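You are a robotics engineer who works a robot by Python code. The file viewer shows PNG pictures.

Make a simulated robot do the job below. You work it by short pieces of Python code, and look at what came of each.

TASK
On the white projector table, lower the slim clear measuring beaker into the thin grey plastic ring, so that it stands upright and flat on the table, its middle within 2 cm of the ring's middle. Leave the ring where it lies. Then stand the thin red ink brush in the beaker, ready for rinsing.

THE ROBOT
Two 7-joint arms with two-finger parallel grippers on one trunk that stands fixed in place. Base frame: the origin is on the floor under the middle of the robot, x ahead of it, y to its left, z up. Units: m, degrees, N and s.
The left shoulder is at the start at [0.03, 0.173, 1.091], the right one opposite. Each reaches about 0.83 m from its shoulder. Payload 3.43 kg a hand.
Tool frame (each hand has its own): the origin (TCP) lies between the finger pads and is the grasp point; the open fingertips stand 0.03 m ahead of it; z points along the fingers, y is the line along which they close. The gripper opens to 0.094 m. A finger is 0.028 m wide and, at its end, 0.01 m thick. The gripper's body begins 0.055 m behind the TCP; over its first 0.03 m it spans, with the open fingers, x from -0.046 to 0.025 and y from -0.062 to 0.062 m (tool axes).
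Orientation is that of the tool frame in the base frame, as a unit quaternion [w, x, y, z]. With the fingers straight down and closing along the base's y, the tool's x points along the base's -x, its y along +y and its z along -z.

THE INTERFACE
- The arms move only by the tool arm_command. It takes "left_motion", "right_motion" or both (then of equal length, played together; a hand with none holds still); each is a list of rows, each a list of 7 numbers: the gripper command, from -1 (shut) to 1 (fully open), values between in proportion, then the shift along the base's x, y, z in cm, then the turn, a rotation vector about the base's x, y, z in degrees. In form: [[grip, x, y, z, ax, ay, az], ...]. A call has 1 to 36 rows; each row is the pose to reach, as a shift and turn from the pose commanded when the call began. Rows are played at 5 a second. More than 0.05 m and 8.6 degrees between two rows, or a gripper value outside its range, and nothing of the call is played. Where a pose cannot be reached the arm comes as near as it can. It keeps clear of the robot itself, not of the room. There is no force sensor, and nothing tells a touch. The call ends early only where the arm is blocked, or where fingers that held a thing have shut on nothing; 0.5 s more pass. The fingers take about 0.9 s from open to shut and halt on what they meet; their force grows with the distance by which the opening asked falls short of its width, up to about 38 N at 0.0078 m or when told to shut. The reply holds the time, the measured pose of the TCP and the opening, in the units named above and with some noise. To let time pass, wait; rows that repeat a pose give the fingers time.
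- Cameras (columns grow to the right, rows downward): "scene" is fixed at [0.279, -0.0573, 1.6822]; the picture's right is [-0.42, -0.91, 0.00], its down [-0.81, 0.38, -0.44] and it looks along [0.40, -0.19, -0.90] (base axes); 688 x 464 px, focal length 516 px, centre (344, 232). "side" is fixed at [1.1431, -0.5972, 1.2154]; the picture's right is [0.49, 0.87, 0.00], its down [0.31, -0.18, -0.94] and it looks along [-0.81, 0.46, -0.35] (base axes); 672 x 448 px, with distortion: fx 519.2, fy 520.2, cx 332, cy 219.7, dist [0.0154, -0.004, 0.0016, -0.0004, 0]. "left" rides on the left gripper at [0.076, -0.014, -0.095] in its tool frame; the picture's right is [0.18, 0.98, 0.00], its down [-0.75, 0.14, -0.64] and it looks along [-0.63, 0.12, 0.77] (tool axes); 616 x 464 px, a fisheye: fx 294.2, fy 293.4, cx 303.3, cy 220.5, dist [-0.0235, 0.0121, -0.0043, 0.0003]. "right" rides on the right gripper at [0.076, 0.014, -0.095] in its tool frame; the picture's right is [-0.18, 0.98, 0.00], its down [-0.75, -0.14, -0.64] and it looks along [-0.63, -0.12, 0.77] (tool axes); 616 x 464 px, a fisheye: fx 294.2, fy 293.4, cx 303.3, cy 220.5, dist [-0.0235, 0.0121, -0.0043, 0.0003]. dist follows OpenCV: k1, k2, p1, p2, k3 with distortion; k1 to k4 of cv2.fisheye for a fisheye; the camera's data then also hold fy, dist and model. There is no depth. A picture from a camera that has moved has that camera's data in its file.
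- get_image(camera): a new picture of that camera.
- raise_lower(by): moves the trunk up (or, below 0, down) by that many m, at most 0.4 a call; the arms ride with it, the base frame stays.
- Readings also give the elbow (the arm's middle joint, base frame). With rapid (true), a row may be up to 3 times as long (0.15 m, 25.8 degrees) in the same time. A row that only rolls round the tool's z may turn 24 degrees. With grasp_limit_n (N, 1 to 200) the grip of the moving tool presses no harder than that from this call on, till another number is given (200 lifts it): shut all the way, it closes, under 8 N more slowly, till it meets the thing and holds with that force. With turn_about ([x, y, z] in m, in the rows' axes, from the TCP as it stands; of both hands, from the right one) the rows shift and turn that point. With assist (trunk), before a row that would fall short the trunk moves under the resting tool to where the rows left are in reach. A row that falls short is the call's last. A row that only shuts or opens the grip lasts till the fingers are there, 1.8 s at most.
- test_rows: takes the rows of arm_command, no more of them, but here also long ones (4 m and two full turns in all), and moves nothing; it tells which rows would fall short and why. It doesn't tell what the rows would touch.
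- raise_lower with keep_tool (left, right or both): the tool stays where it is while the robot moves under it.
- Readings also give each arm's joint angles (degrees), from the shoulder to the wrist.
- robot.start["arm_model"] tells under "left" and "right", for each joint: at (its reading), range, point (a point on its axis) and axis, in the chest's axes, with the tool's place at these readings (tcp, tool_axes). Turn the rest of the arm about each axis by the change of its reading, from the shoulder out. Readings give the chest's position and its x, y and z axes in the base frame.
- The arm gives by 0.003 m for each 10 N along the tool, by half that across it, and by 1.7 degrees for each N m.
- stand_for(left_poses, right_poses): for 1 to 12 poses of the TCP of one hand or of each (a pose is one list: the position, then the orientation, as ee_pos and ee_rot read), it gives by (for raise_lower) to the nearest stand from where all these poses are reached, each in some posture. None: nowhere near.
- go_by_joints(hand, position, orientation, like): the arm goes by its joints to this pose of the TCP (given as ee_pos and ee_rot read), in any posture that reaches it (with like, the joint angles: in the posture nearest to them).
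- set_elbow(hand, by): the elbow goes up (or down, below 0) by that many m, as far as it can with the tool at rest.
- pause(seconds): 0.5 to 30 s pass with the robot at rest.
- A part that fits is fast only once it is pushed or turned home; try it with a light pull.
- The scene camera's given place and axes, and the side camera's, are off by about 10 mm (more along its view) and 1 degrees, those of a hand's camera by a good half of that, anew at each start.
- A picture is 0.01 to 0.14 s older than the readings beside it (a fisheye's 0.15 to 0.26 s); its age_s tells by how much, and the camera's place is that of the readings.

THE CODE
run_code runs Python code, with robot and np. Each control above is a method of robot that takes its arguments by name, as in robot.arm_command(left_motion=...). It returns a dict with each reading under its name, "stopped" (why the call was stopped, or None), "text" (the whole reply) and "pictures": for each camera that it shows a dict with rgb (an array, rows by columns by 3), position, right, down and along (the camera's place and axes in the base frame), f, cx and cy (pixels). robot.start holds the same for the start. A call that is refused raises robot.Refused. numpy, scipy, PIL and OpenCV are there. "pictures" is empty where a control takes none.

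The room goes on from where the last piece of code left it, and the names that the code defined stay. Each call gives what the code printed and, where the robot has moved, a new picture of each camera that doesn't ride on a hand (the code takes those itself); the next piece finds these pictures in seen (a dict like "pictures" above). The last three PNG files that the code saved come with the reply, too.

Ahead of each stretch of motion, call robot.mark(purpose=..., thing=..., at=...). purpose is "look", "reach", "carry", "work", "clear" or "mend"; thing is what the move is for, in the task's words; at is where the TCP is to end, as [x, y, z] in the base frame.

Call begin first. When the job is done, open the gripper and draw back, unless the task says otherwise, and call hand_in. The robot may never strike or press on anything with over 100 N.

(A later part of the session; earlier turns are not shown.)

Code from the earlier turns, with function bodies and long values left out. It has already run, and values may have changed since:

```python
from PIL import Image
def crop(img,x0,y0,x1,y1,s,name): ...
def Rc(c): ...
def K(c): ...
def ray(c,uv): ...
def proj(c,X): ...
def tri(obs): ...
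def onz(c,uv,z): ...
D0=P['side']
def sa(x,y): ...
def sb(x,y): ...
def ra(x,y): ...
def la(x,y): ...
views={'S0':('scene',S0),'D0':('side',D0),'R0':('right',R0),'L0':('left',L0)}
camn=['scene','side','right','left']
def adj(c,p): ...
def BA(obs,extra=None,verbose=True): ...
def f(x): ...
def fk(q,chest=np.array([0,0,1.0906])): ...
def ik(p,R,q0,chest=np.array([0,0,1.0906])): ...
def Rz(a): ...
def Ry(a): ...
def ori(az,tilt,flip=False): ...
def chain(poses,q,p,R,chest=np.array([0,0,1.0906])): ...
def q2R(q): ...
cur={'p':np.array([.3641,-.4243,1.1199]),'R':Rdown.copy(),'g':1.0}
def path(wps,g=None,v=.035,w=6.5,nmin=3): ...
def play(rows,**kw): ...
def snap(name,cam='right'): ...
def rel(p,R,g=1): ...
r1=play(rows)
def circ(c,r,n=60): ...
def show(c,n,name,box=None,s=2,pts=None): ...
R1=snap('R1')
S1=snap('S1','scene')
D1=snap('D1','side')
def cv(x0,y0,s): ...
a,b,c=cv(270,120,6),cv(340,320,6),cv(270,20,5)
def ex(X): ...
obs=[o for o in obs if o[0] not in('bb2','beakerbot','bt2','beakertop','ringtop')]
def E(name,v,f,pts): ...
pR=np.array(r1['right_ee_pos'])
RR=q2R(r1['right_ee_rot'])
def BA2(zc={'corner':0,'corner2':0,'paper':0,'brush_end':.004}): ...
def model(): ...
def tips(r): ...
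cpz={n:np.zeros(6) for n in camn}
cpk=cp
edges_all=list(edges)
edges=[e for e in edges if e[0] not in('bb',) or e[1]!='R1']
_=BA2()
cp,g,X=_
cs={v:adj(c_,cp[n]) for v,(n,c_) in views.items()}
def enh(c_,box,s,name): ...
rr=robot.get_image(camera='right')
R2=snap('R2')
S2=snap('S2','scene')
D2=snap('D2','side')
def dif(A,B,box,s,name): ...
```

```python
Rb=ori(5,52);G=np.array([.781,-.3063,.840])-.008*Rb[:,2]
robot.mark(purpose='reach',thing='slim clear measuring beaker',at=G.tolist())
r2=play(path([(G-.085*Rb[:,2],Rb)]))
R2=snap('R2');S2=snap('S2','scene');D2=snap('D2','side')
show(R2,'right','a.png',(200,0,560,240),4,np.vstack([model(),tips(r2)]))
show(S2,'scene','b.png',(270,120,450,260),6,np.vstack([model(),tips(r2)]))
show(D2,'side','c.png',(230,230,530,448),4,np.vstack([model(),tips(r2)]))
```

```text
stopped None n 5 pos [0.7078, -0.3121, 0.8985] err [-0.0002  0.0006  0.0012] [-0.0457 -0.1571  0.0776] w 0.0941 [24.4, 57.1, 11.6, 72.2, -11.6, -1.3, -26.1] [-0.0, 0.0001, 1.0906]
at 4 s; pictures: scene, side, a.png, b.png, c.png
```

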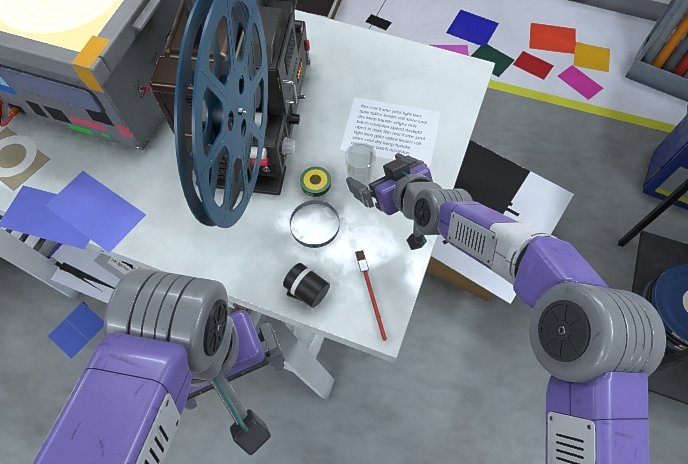

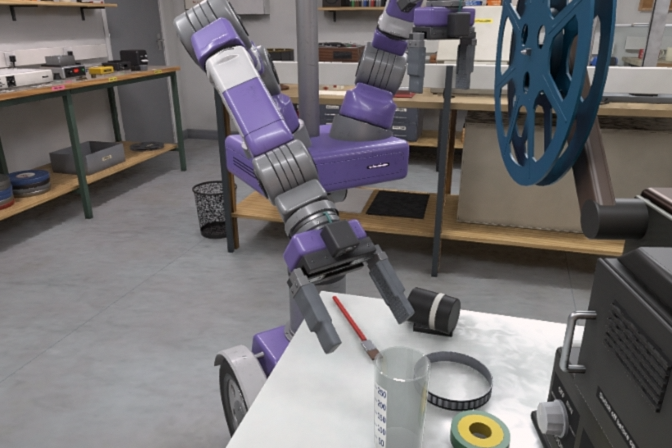

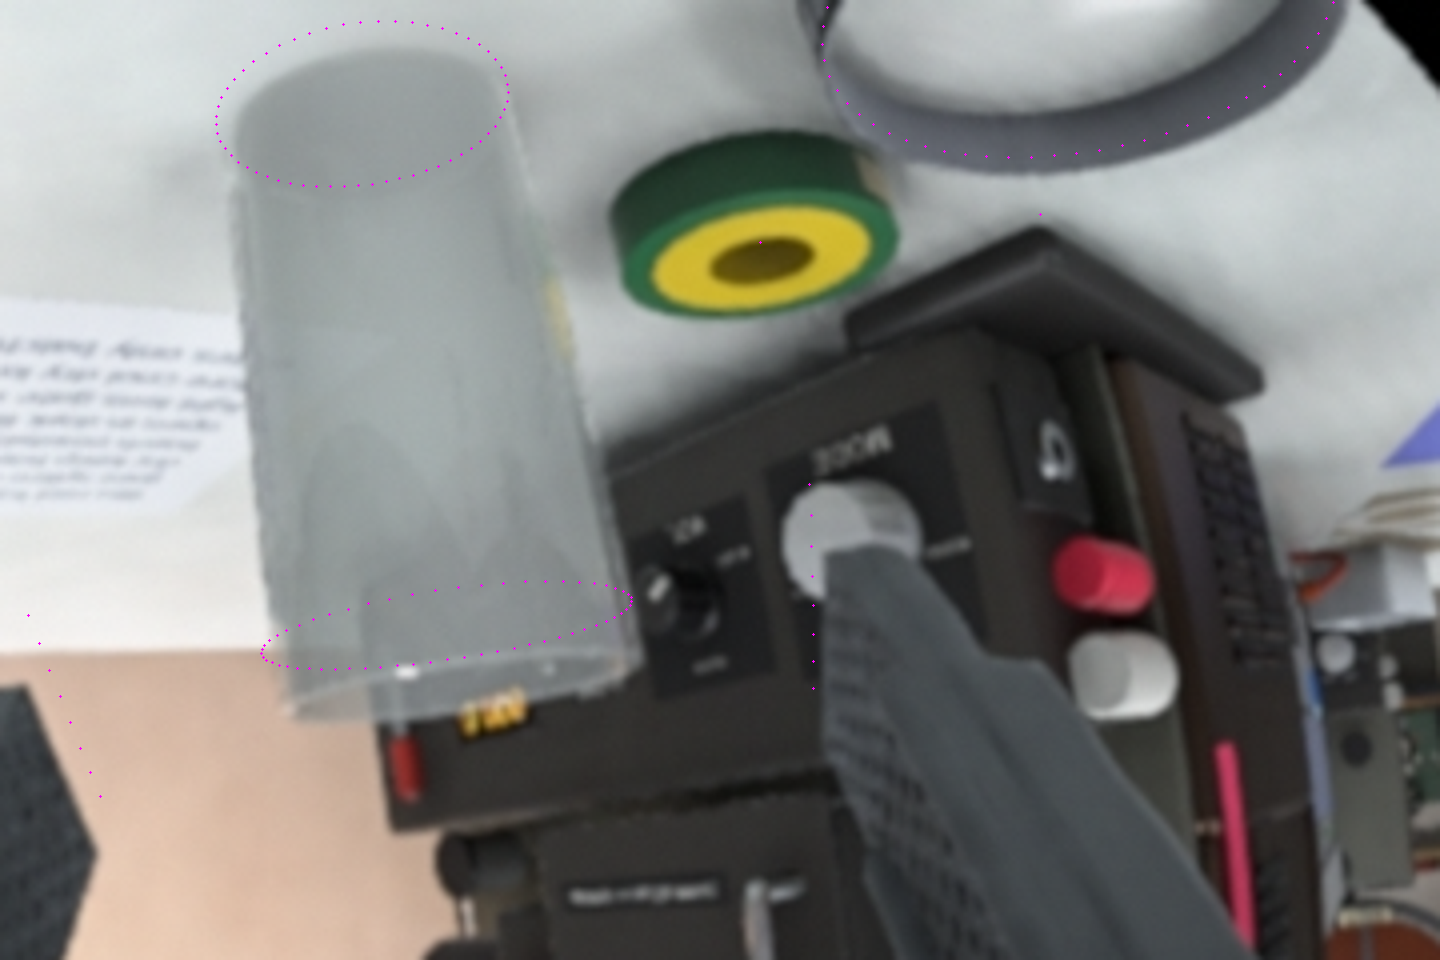

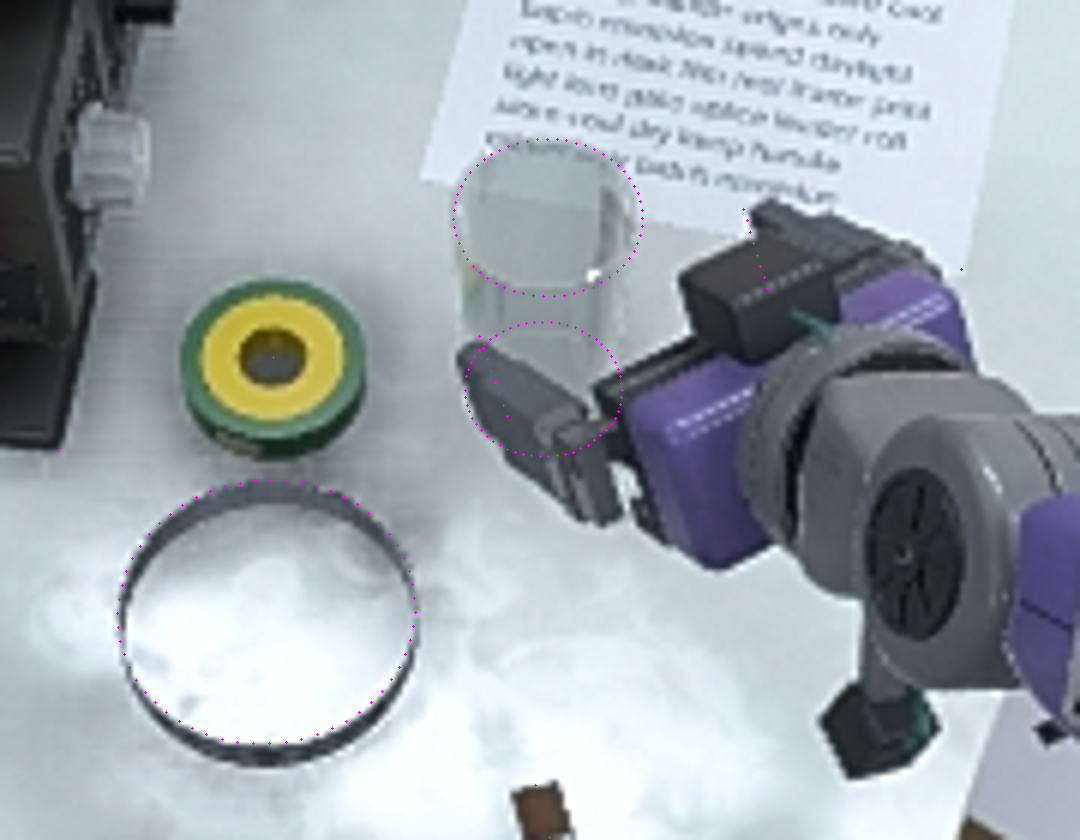

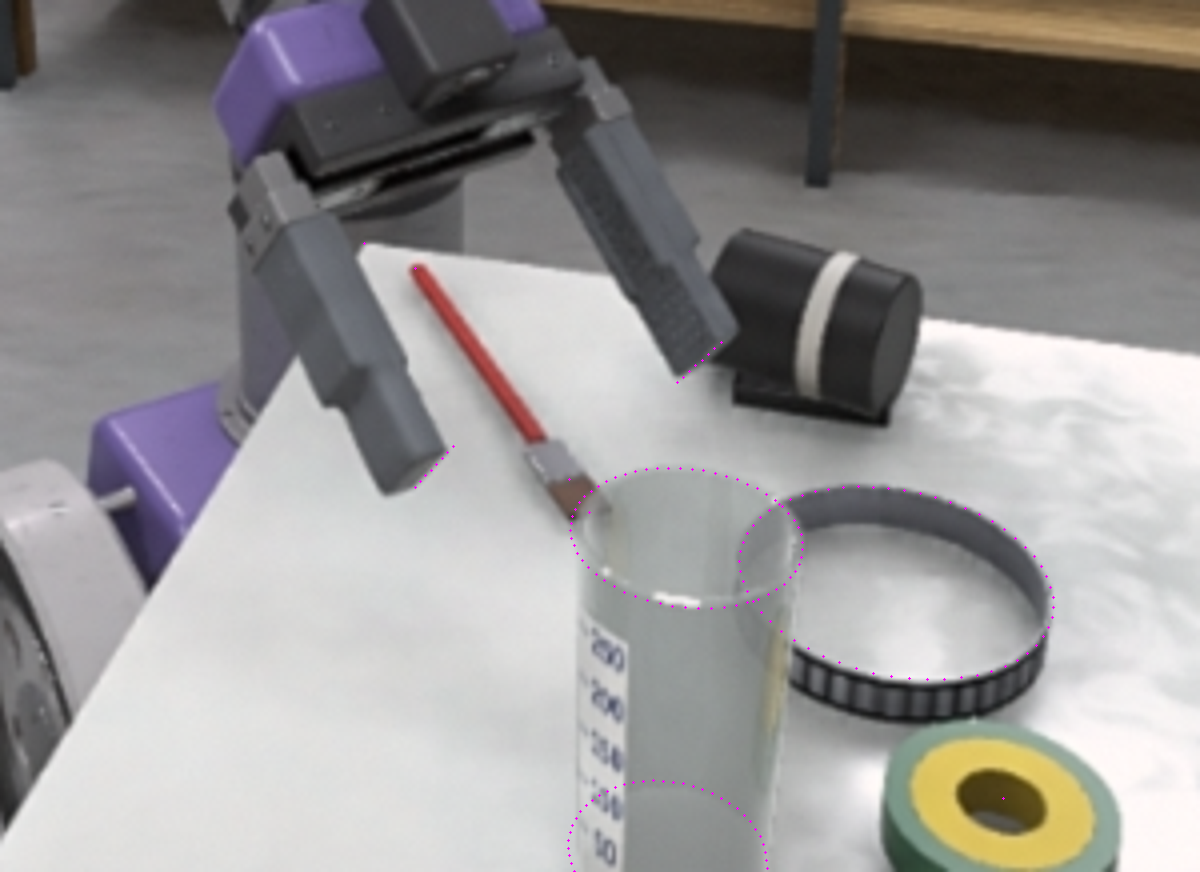

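```python
edges=[e for e in edges_all if not(e[0] in('bb','bt') and e[1]=='R1')]
d=cv(200,0,4)
E('bb','R2',d,[(238,120),(300,66),(400,45),(470,58)])
E('bt','R2',d,[(283,712),(640,664),(410,664),(540,648),(400,722),(560,698)])
E('rt','R2',d,[(824,60),(880,145),(1020,174),(1180,148),(1310,70)])
E('rb','R2',d,[(900,98),(1020,114),(1180,78),(800,10)])
obs+=[('tape','R2',d(762,260),.6),('pbase','R2',d(1041,226),1)]
# fingertip corners as seen by the hand camera
def tipobs(v):
    c_=views[v][1];Rt=np.array([[-.1847,.9828,0],[-.7525,-.1414,-.6432],[-.6321,-.1188,.7657]]).T
    return c_
e_=cv(160,20,4)
tp=[([.0135,-.049,.03],e_(187,604)),([-.0135,-.049,.03],e_(257,772)),([.0135,.049,.03],e_(983,467)),([-.0135,.049,.03],e_(987,672))]
print([ (proj(R1,pR+RR@np.array(t))[0]-u) for t,u in tp])
cp,g,X=BA2()
show(R2,'right','a.png',(160,0,560,240),3,np.vstack([model(),tips(r2)]))
```

```text
[array([-0.6408,  1.944 ]), array([-0.9674, -0.0209]), array([-6.7572,  3.9682]), array([-7.206 , -1.6423])]
cost 39.361102023256215 125
scene [ 0.0003 -0.0014 -0.0166] [-0.4033 -0.9232 -0.3852]
side [0.0053 0.0047 0.002 ] [-0.3876 -0.4173  0.2486]
right [-0.0036 -0.0002  0.0067] [ 0.019  -0.1555  0.1749]
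left [ 0.0029 -0.0003  0.0028] [0.0156 0.0996 0.2881]
g [ 0.7613  0.7317 -0.1837  0.0498  0.0156  0.781  -0.3059  0.0298  0.0265
  0.1097  0.706  -0.3344] 
 [0.0016 0.0015 0.0015 0.0003 0.0003 0.0016 0.0013 0.0003 0.0005 0.0008
 0.0015 0.0012]
brush_end [ 0.4611 -0.2084  0.7656] [0.0016 0.0014 0.0016]
brush_tip [ 0.6413 -0.2402  0.7653] [0.0016 0.0014 0.0017]
corner [ 0.4239 -0.2134  0.7611] [0.0017 0.0014 0.0017]
corner2 [ 0.9531 -0.7394  0.7611] [0.0039 0.0036 0.0018]
ferr [ 0.6223 -0.2363  0.7662] [0.0016 0.0014 0.0017]
paper [ 0.7612 -0.4631  0.7617] [0.0023 0.0017 0.0018]
pbase [ 0.8264 -0.1432  0.7645] [0.0021 0.0019 0.0019]
tape [ 0.8223 -0.2236  0.7772] [0.0017 0.0014 0.0016]
res (array([ 0.6635, -0.3942,  0.9046]), 'D1') [1.4674 2.4179]
at 4 s; pictures: a.png
```

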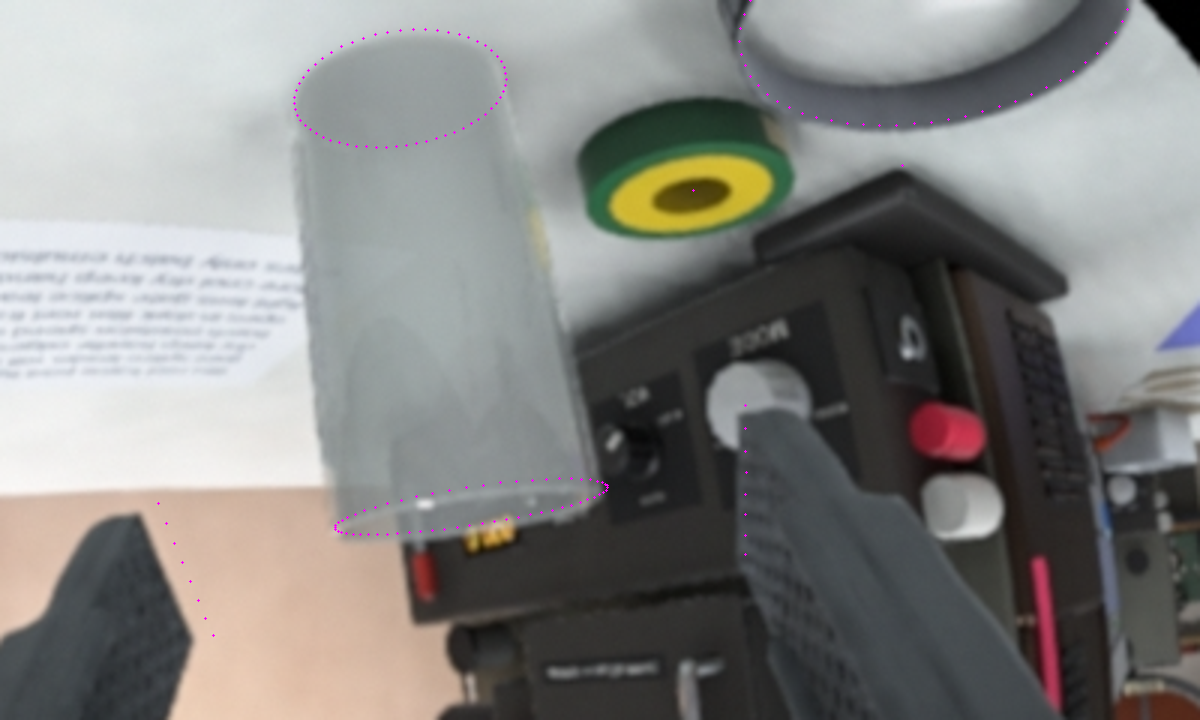

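```python
G=np.array([.781,-.3052,.842])-.008*Rb[:,2]
robot.mark(purpose='reach',thing='slim clear measuring beaker',at=G.tolist())
rows=path([(G,Rb)],v=.025);rows.append([-1]+rows[-1][1:])
r3=play(rows,grasp_limit_n=15)
R3=snap('R3');S3=snap('S3','scene');D3=snap('D3','side')
show(R3,'right','a.png',None,2,np.vstack([model(),tips(r3)]))
show(S3,'scene','b.png',(270,120,450,260),6,np.vstack([model(),tips(r3)]))
show(D3,'side','c.png',(230,230,530,448),4,np.vstack([model(),tips(r3)]))
```

```text
stopped None n 7 pos [0.774, -0.3053, 0.8465] err [-0.0007  0.0004 -0.0004] [ 0.1077 -0.1     0.2762] w 0.0619 [21.6, 79.7, 16.3, 34.6, -13.3, 14.1, -30.2] [-0.0, 0.0001, 1.0906]
at 8 s; pictures: scene, side, a.png, b.png, c.png
```

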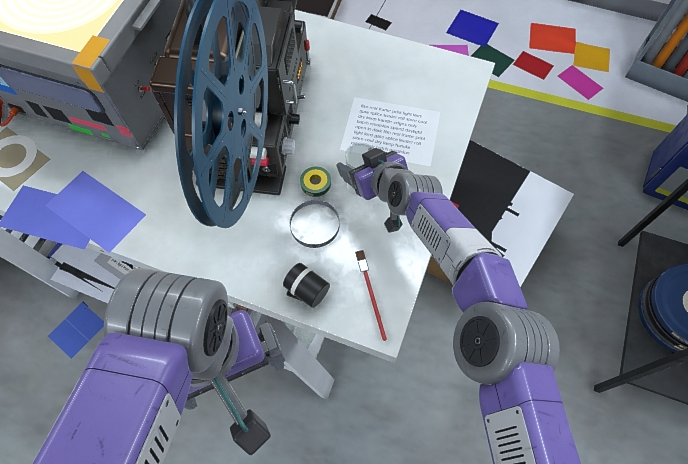

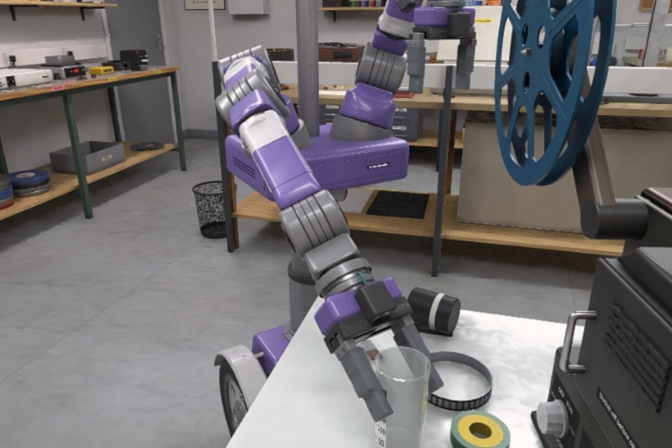

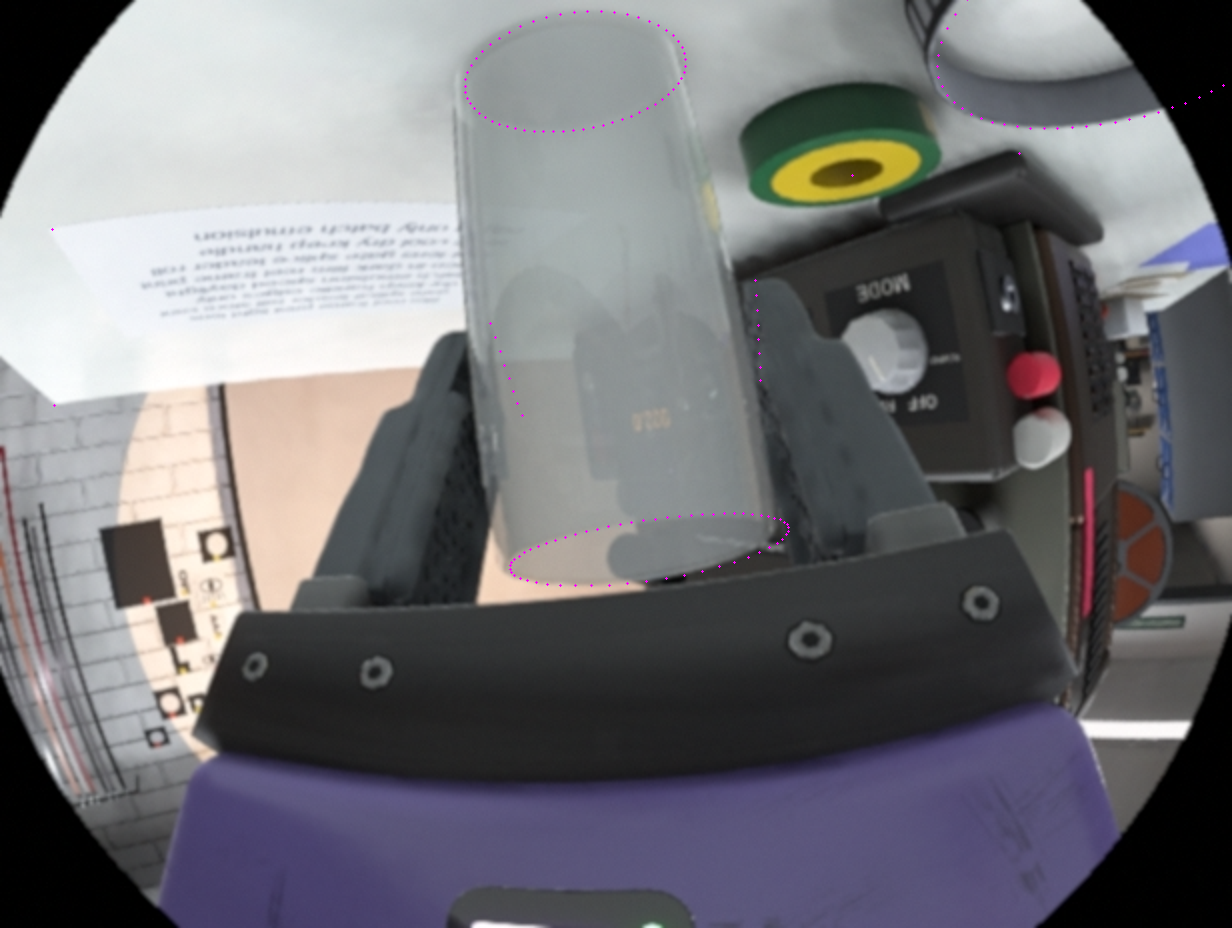

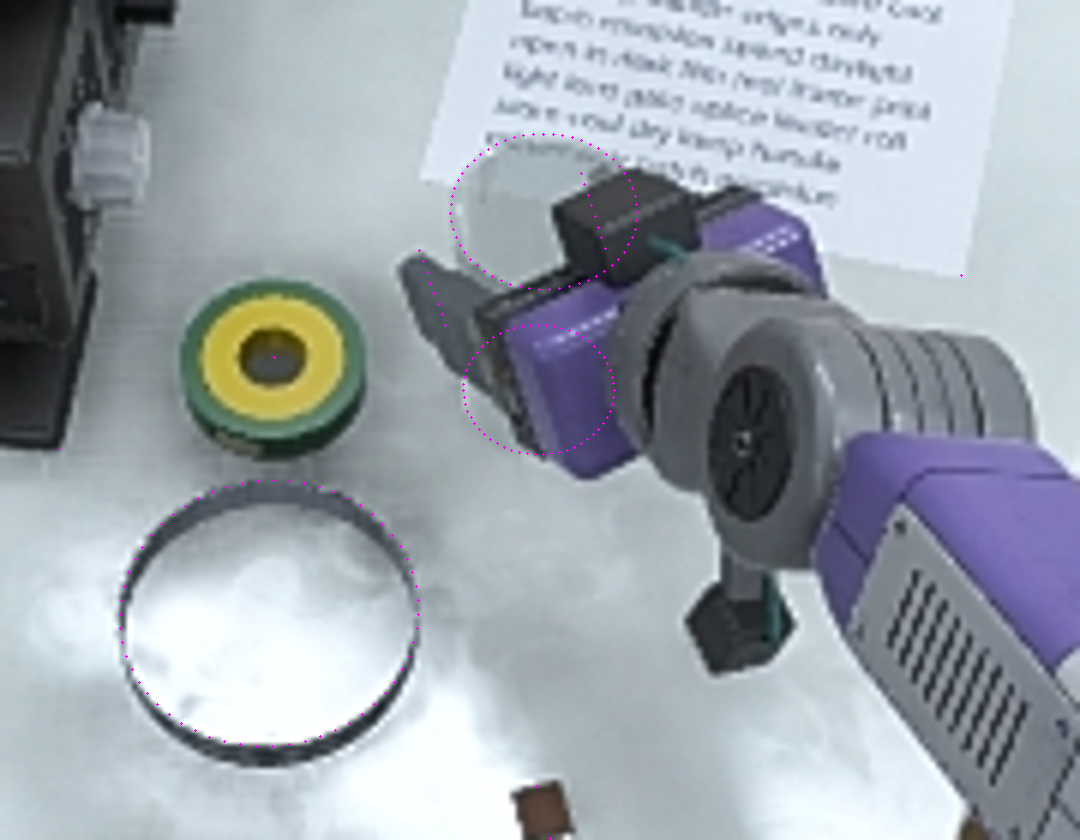

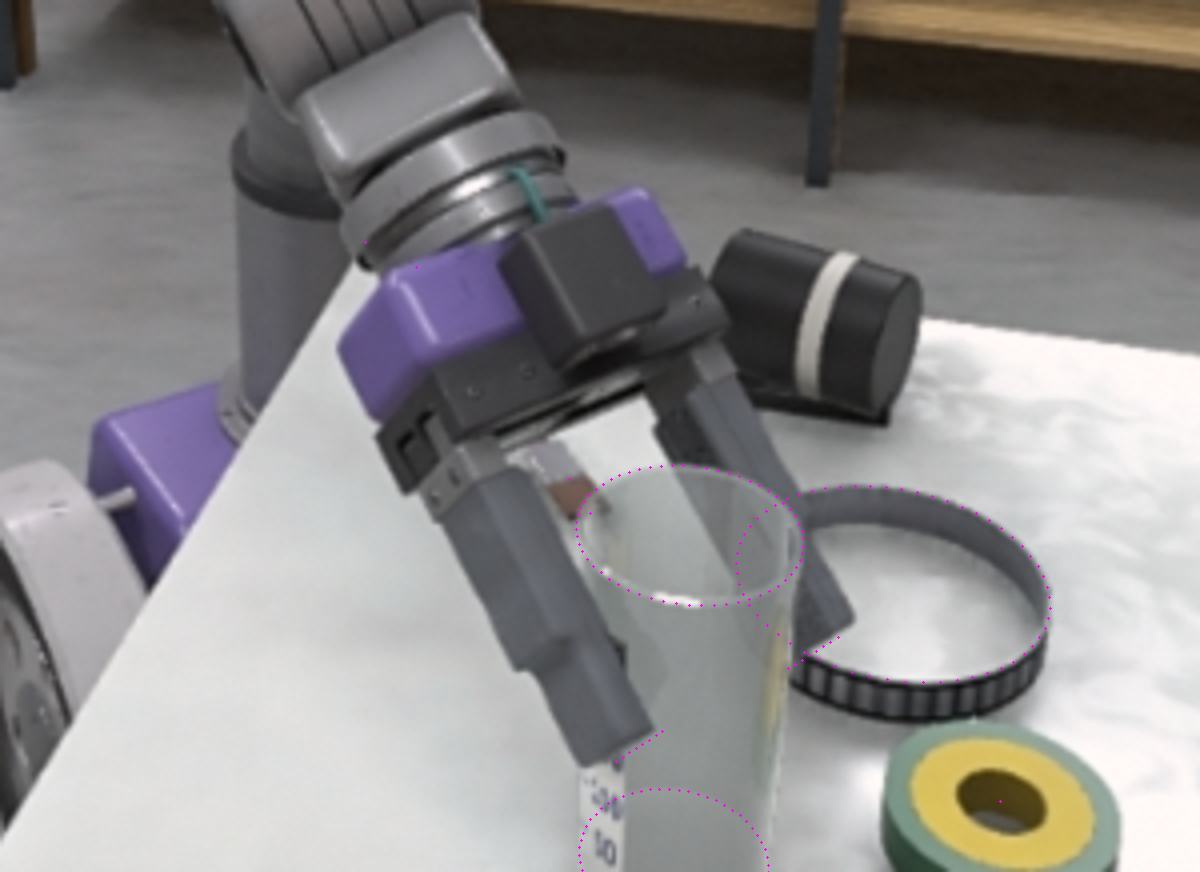

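```python
Bt=Rb.T@(np.array([.781,-.305,g[0]])-G)   # beaker foot in tool frame
Rp=ori(22,52);ringc=np.array([g[1],g[2],g[0]])
Pp=ringc-Rp@Bt
rows=path([(G+[-.003,0,.04],Rb),((G+Pp)/2+[-.008,0,.055],ori(14,52)),(Pp+[0,0,.04],Rp)],v=.025)
t=robot.test_rows(right_motion=rows);print(t['text'],Pp)
robot.mark(purpose='carry',thing='slim clear measuring beaker',at=Pp.tolist())
if 'every row' in t['text']:
    r4=play(rows)
def held(r):
    p=np.array(r['right_ee_pos']);R=q2R(r['right_ee_rot']);f=p+R@Bt
    return np.vstack([circ(f,g[8]),circ(f+[0,0,g[9]],g[7]),circ([g[1],g[2],g[0]+g[4]],g[3])])
R4=snap('R4');S4=snap('S4','scene');D4=snap('D4','side')
show(R4,'right','a.png',None,2,held(r4))
show(S4,'scene','b.png',(260,150,440,320),5,held(r4))
show(D4,'side','c.png',(280,200,580,448),4,held(r4))
```

```text
every row is in reach [ 0.726  -0.1862  0.8469]
stopped None n 9 pos [0.7254, -0.1859, 0.8859] err [-0.0006  0.0003 -0.001 ] [-0.1429 -0.0088  0.1286] w 0.0618 [21.3, 64.9, 21.8, 67.0, -17.4, 5.4, -34.1] [0.0001, 0.0001, 1.0906]
at 10 s; pictures: scene, side, a.png, b.png, c.png
```

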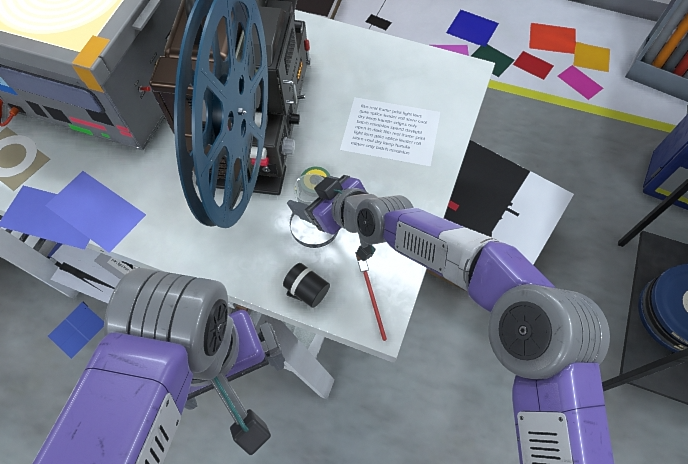

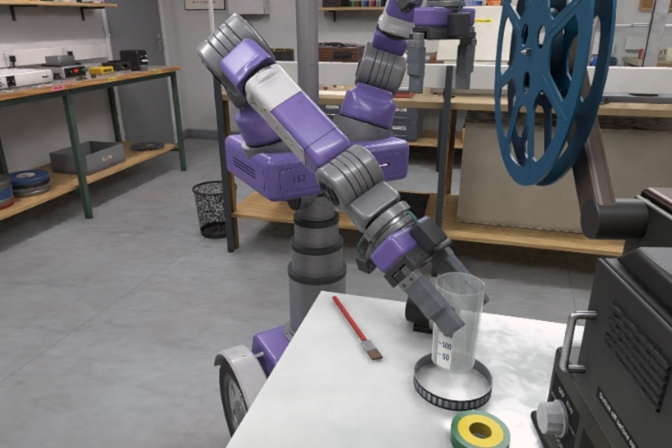

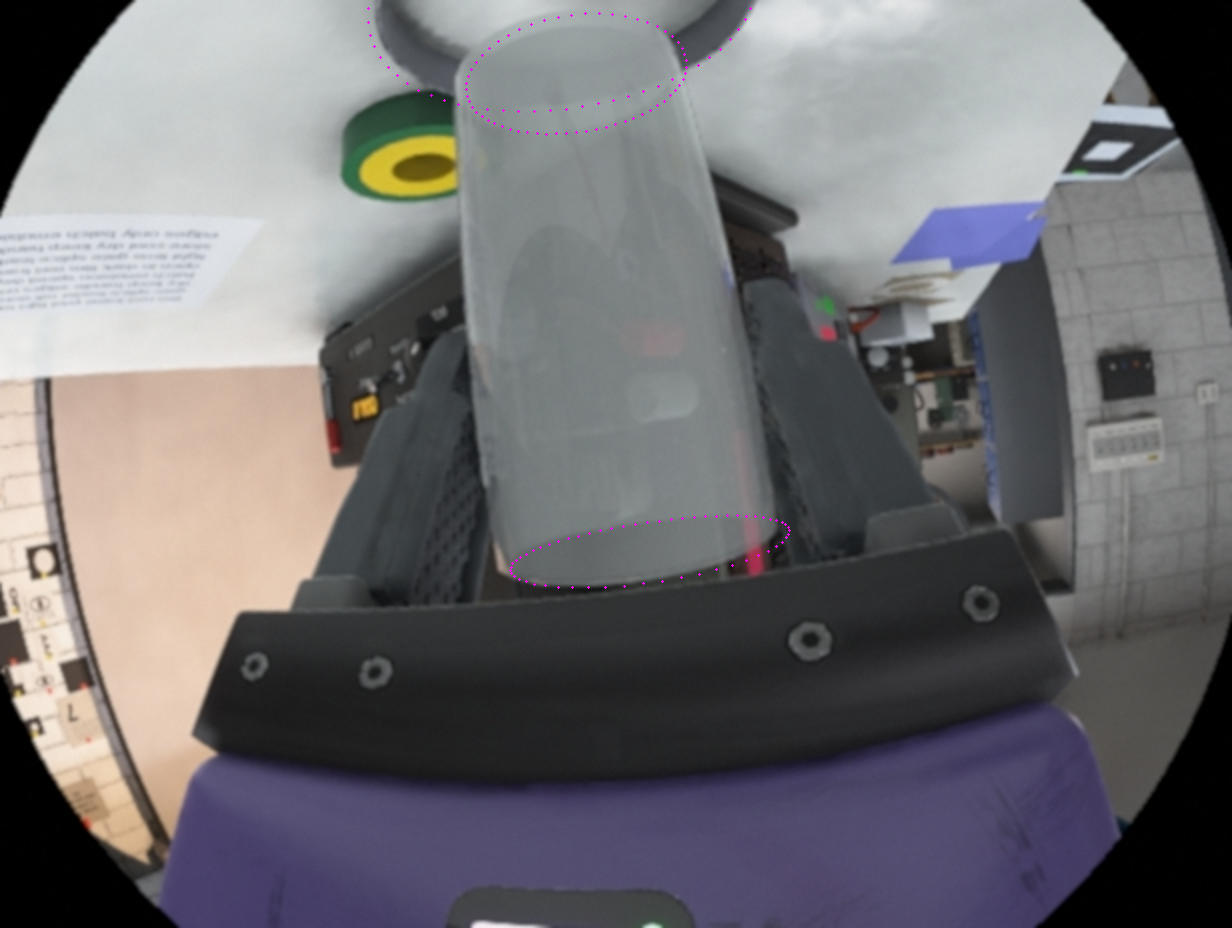

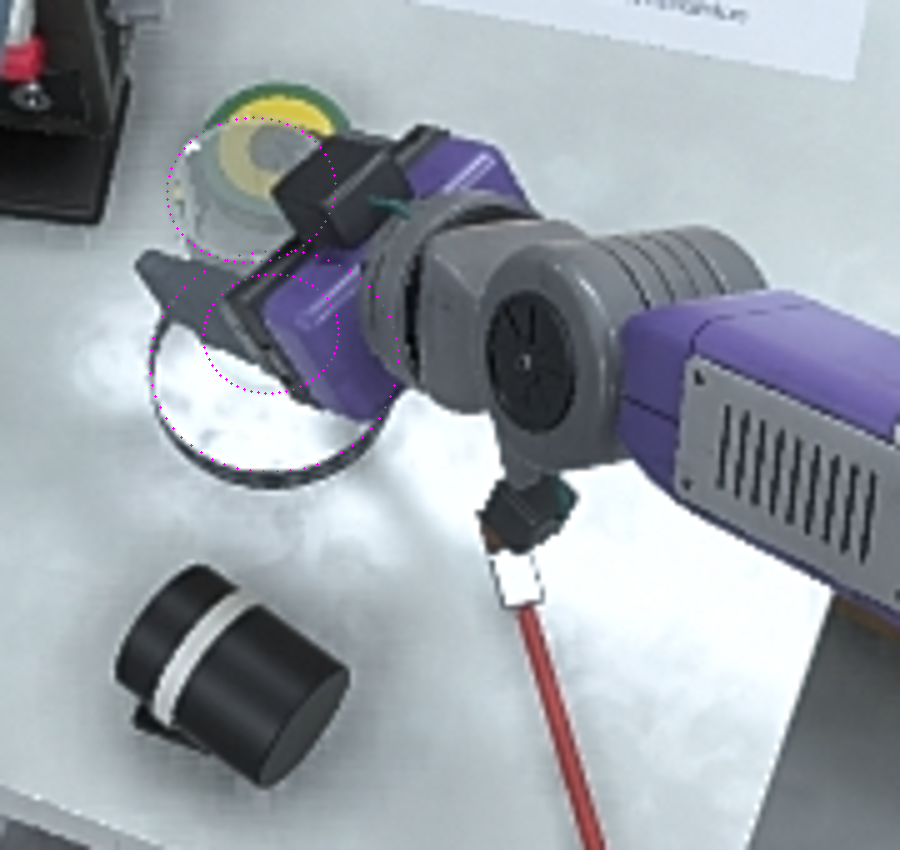

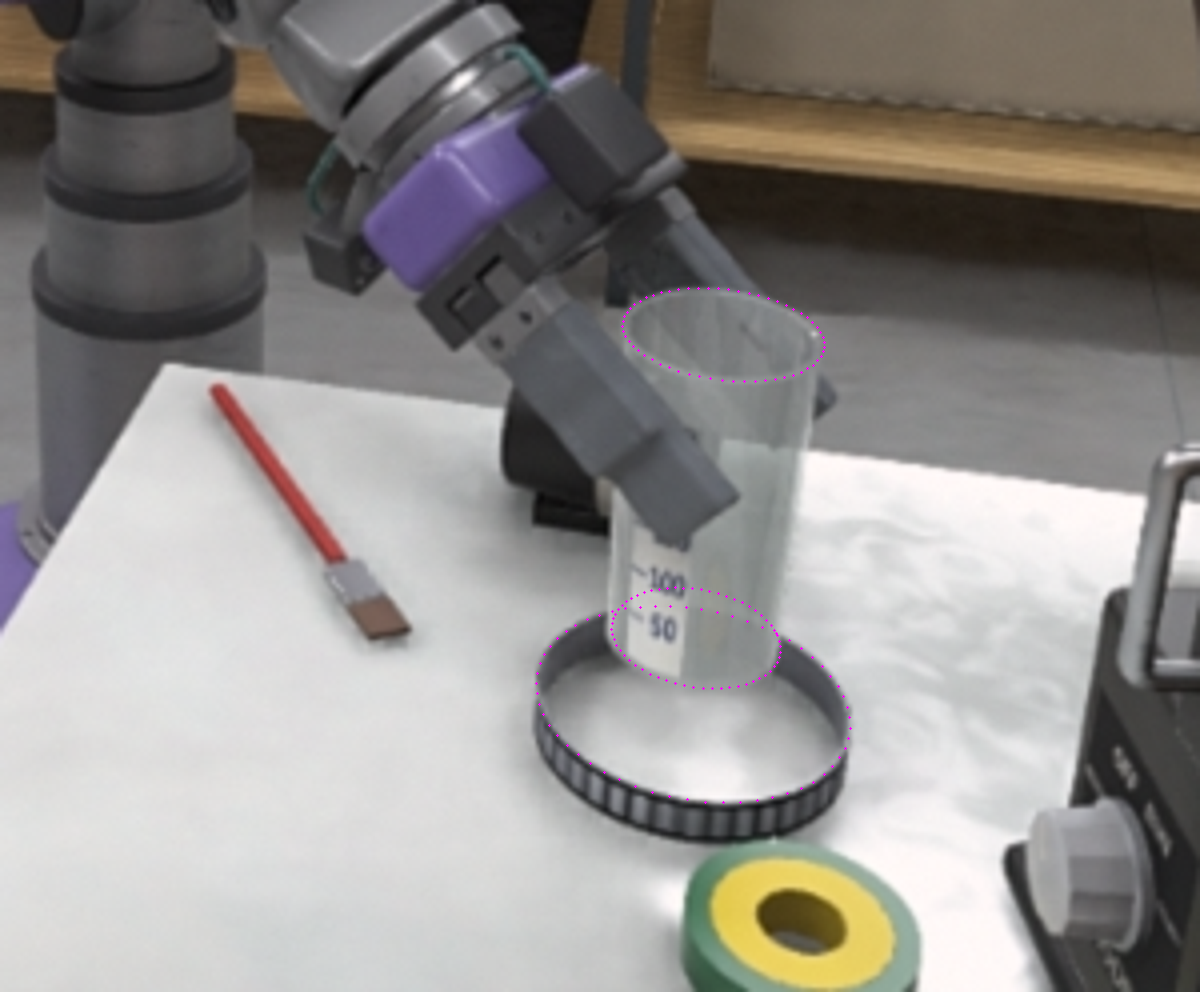

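```python
robot.mark(purpose='carry',thing='slim clear measuring beaker',at=Pp.tolist())
r5=play([[-1,0,0,z,0,0,0] for z in(-.8,-2.0,-3.1,-3.75,-4.03)])
R5=snap('R5');S5=snap('S5','scene');D5=snap('D5','side')
show(R5,'right','a.png',None,2,held(r5))
show(D5,'side','c.png',(280,200,580,448),4,held(r5))
```

```text
stopped None n 5 pos [0.7258, -0.1863, 0.847] err [-0.0002 -0.0001  0.0004] [-0.0418  0.0108  0.1779] w 0.0618 [23.2, 70.5, 23.6, 63.7, -19.0, 4.1, -36.4] [-0.0, -0.0, 1.0906]
at 12 s; pictures: scene, side, a.png, c.png
```

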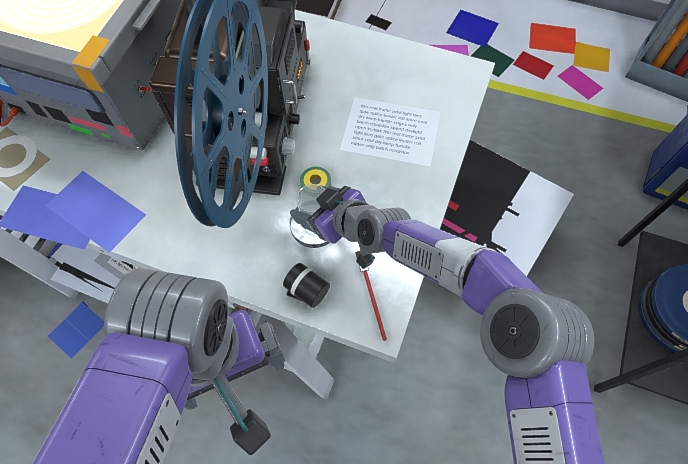

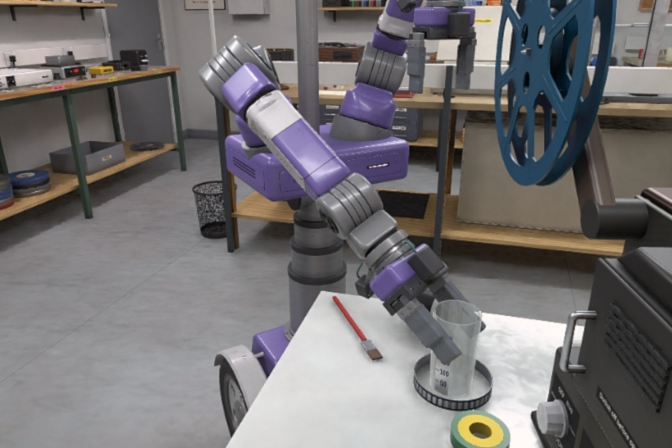

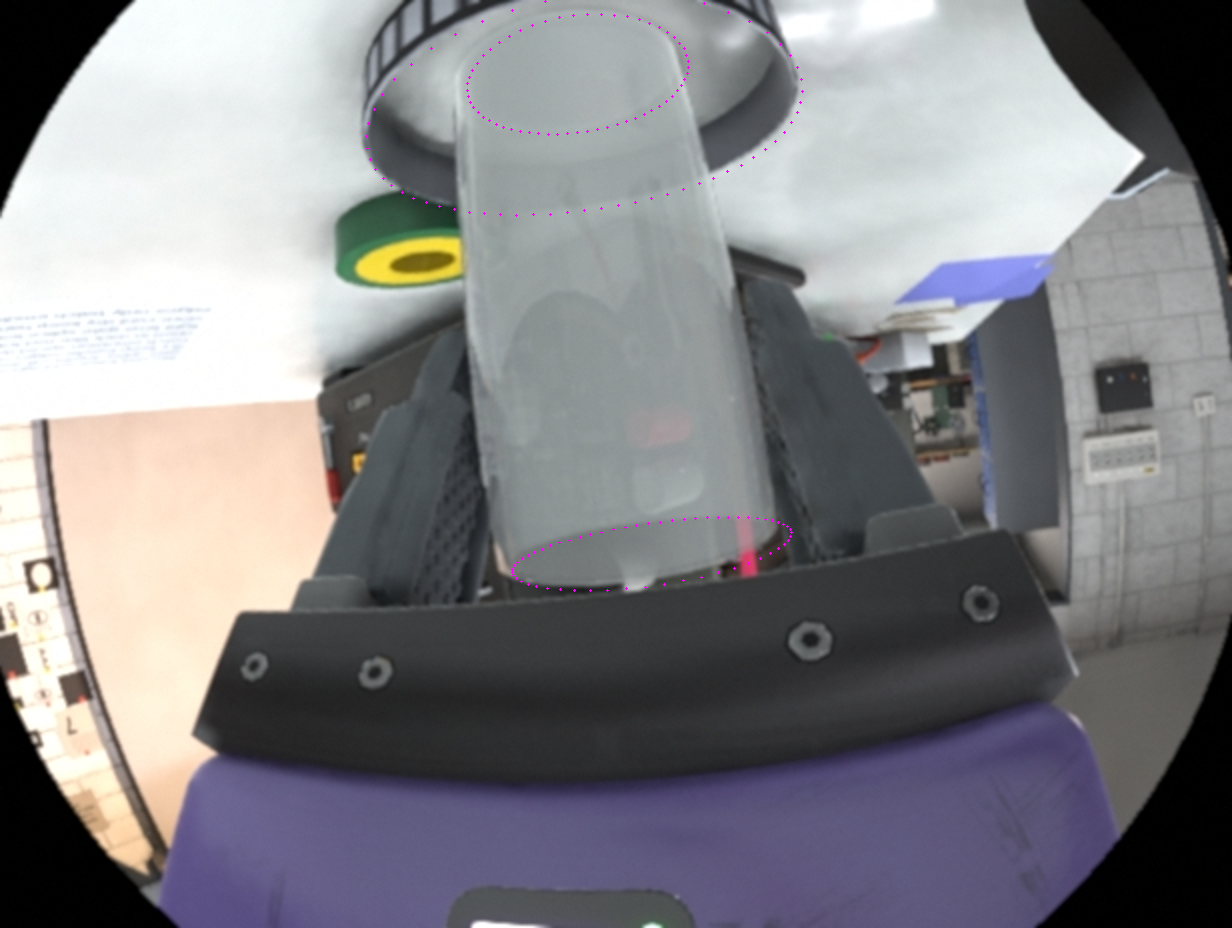

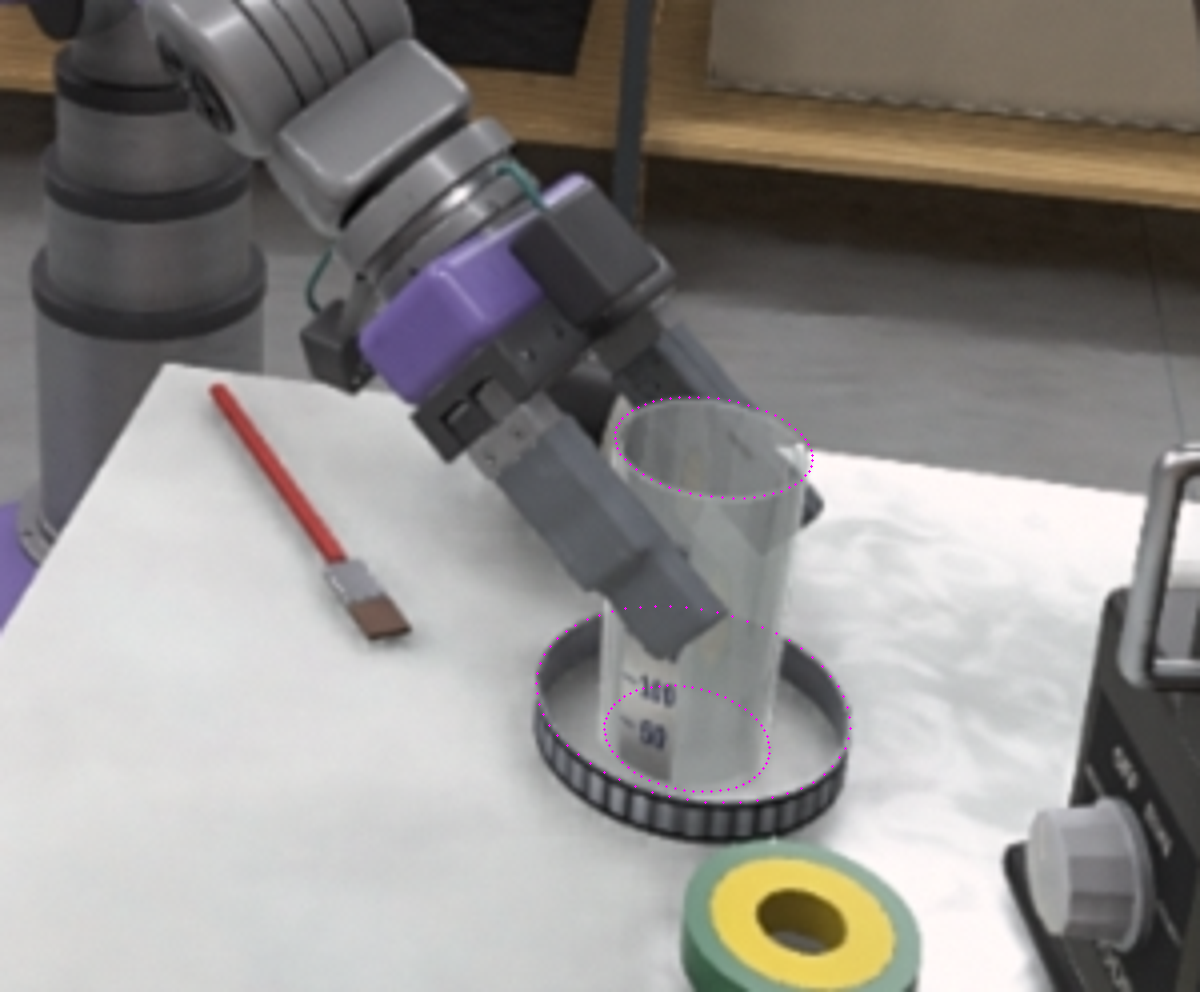

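```python
u=X['brush_tip']-X['brush_end'];Lb=np.linalg.norm(u);u/=Lb;azb=np.degrees(np.arctan2(u[1],u[0]))
Gb=X['brush_end']+.042*u;Rg=ori(azb,0);preb=np.array([Gb[0],Gb[1],.835])
back=cur['p']-.085*Rp[:,2]
rows1=[[1,0,0,0,0,0,0]];cur['g']=1
rows1+=path([(back,Rp)],v=.035)
print(robot.test_rows(right_motion=rows1+[rel(preb,Rg),rel(preb-[0,0,.043],Rg),rel(preb+[0,0,.05],Rg),rel([.62,-.27,1.04],ori(35,90,True)),rel([.71,-.2,1.04],ori(35,90,True)),rel([.73,-.185,.905],ori(35,72,True))])['text'])
robot.mark(purpose='clear',thing='slim clear measuring beaker',at=back.tolist())
r6=play(rows1)
R6=snap('R6')
if r6['stopped'] is None:
    robot.mark(purpose='reach',thing='thin red ink brush',at=[Gb[0],Gb[1],.793])
    r7=play(path([([.545,-.216,.885],ori(0,15)),(preb,Rg)],g=-.2))
    R7=snap('R7');S7=snap('S7','scene');D7=snap('D7','side')
    g[5:7]=g[1:3]
    show(R7,'right','a.png',None,2,np.vstack([model(),tips(r7)]))
    show(S7,'scene','b.png',(260,150,440,370),5,np.vstack([model(),tips(r7)]))
    show(D7,'side','c.png',(280,200,580,448),4,np.vstack([model(),tips(r7)]))
```

```text
every row is in reach
stopped None n 6 pos [0.6635, -0.2122, 0.9] err [-0.0004 -0.0009  0.001 ] [0.0075 0.0204 0.0768] w 0.0936 [28.8, 54.0, 23.4, 87.3, -17.9, -2.8, -34.8] [-0.0, 0.0001, 1.0906]
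stopped None n 12 pos [0.5031, -0.2137, 0.8348] err [ 0.0006  0.002  -0.0002] [-0.2184  0.1342  0.1374] w 0.0619 [-13.0, 53.7, -28.8, 93.0, 4.6, 35.5, 1.6] [0.0001, 0.0001, 1.0906]
at 17 s; pictures: scene, side, a.png, b.png, c.png
```

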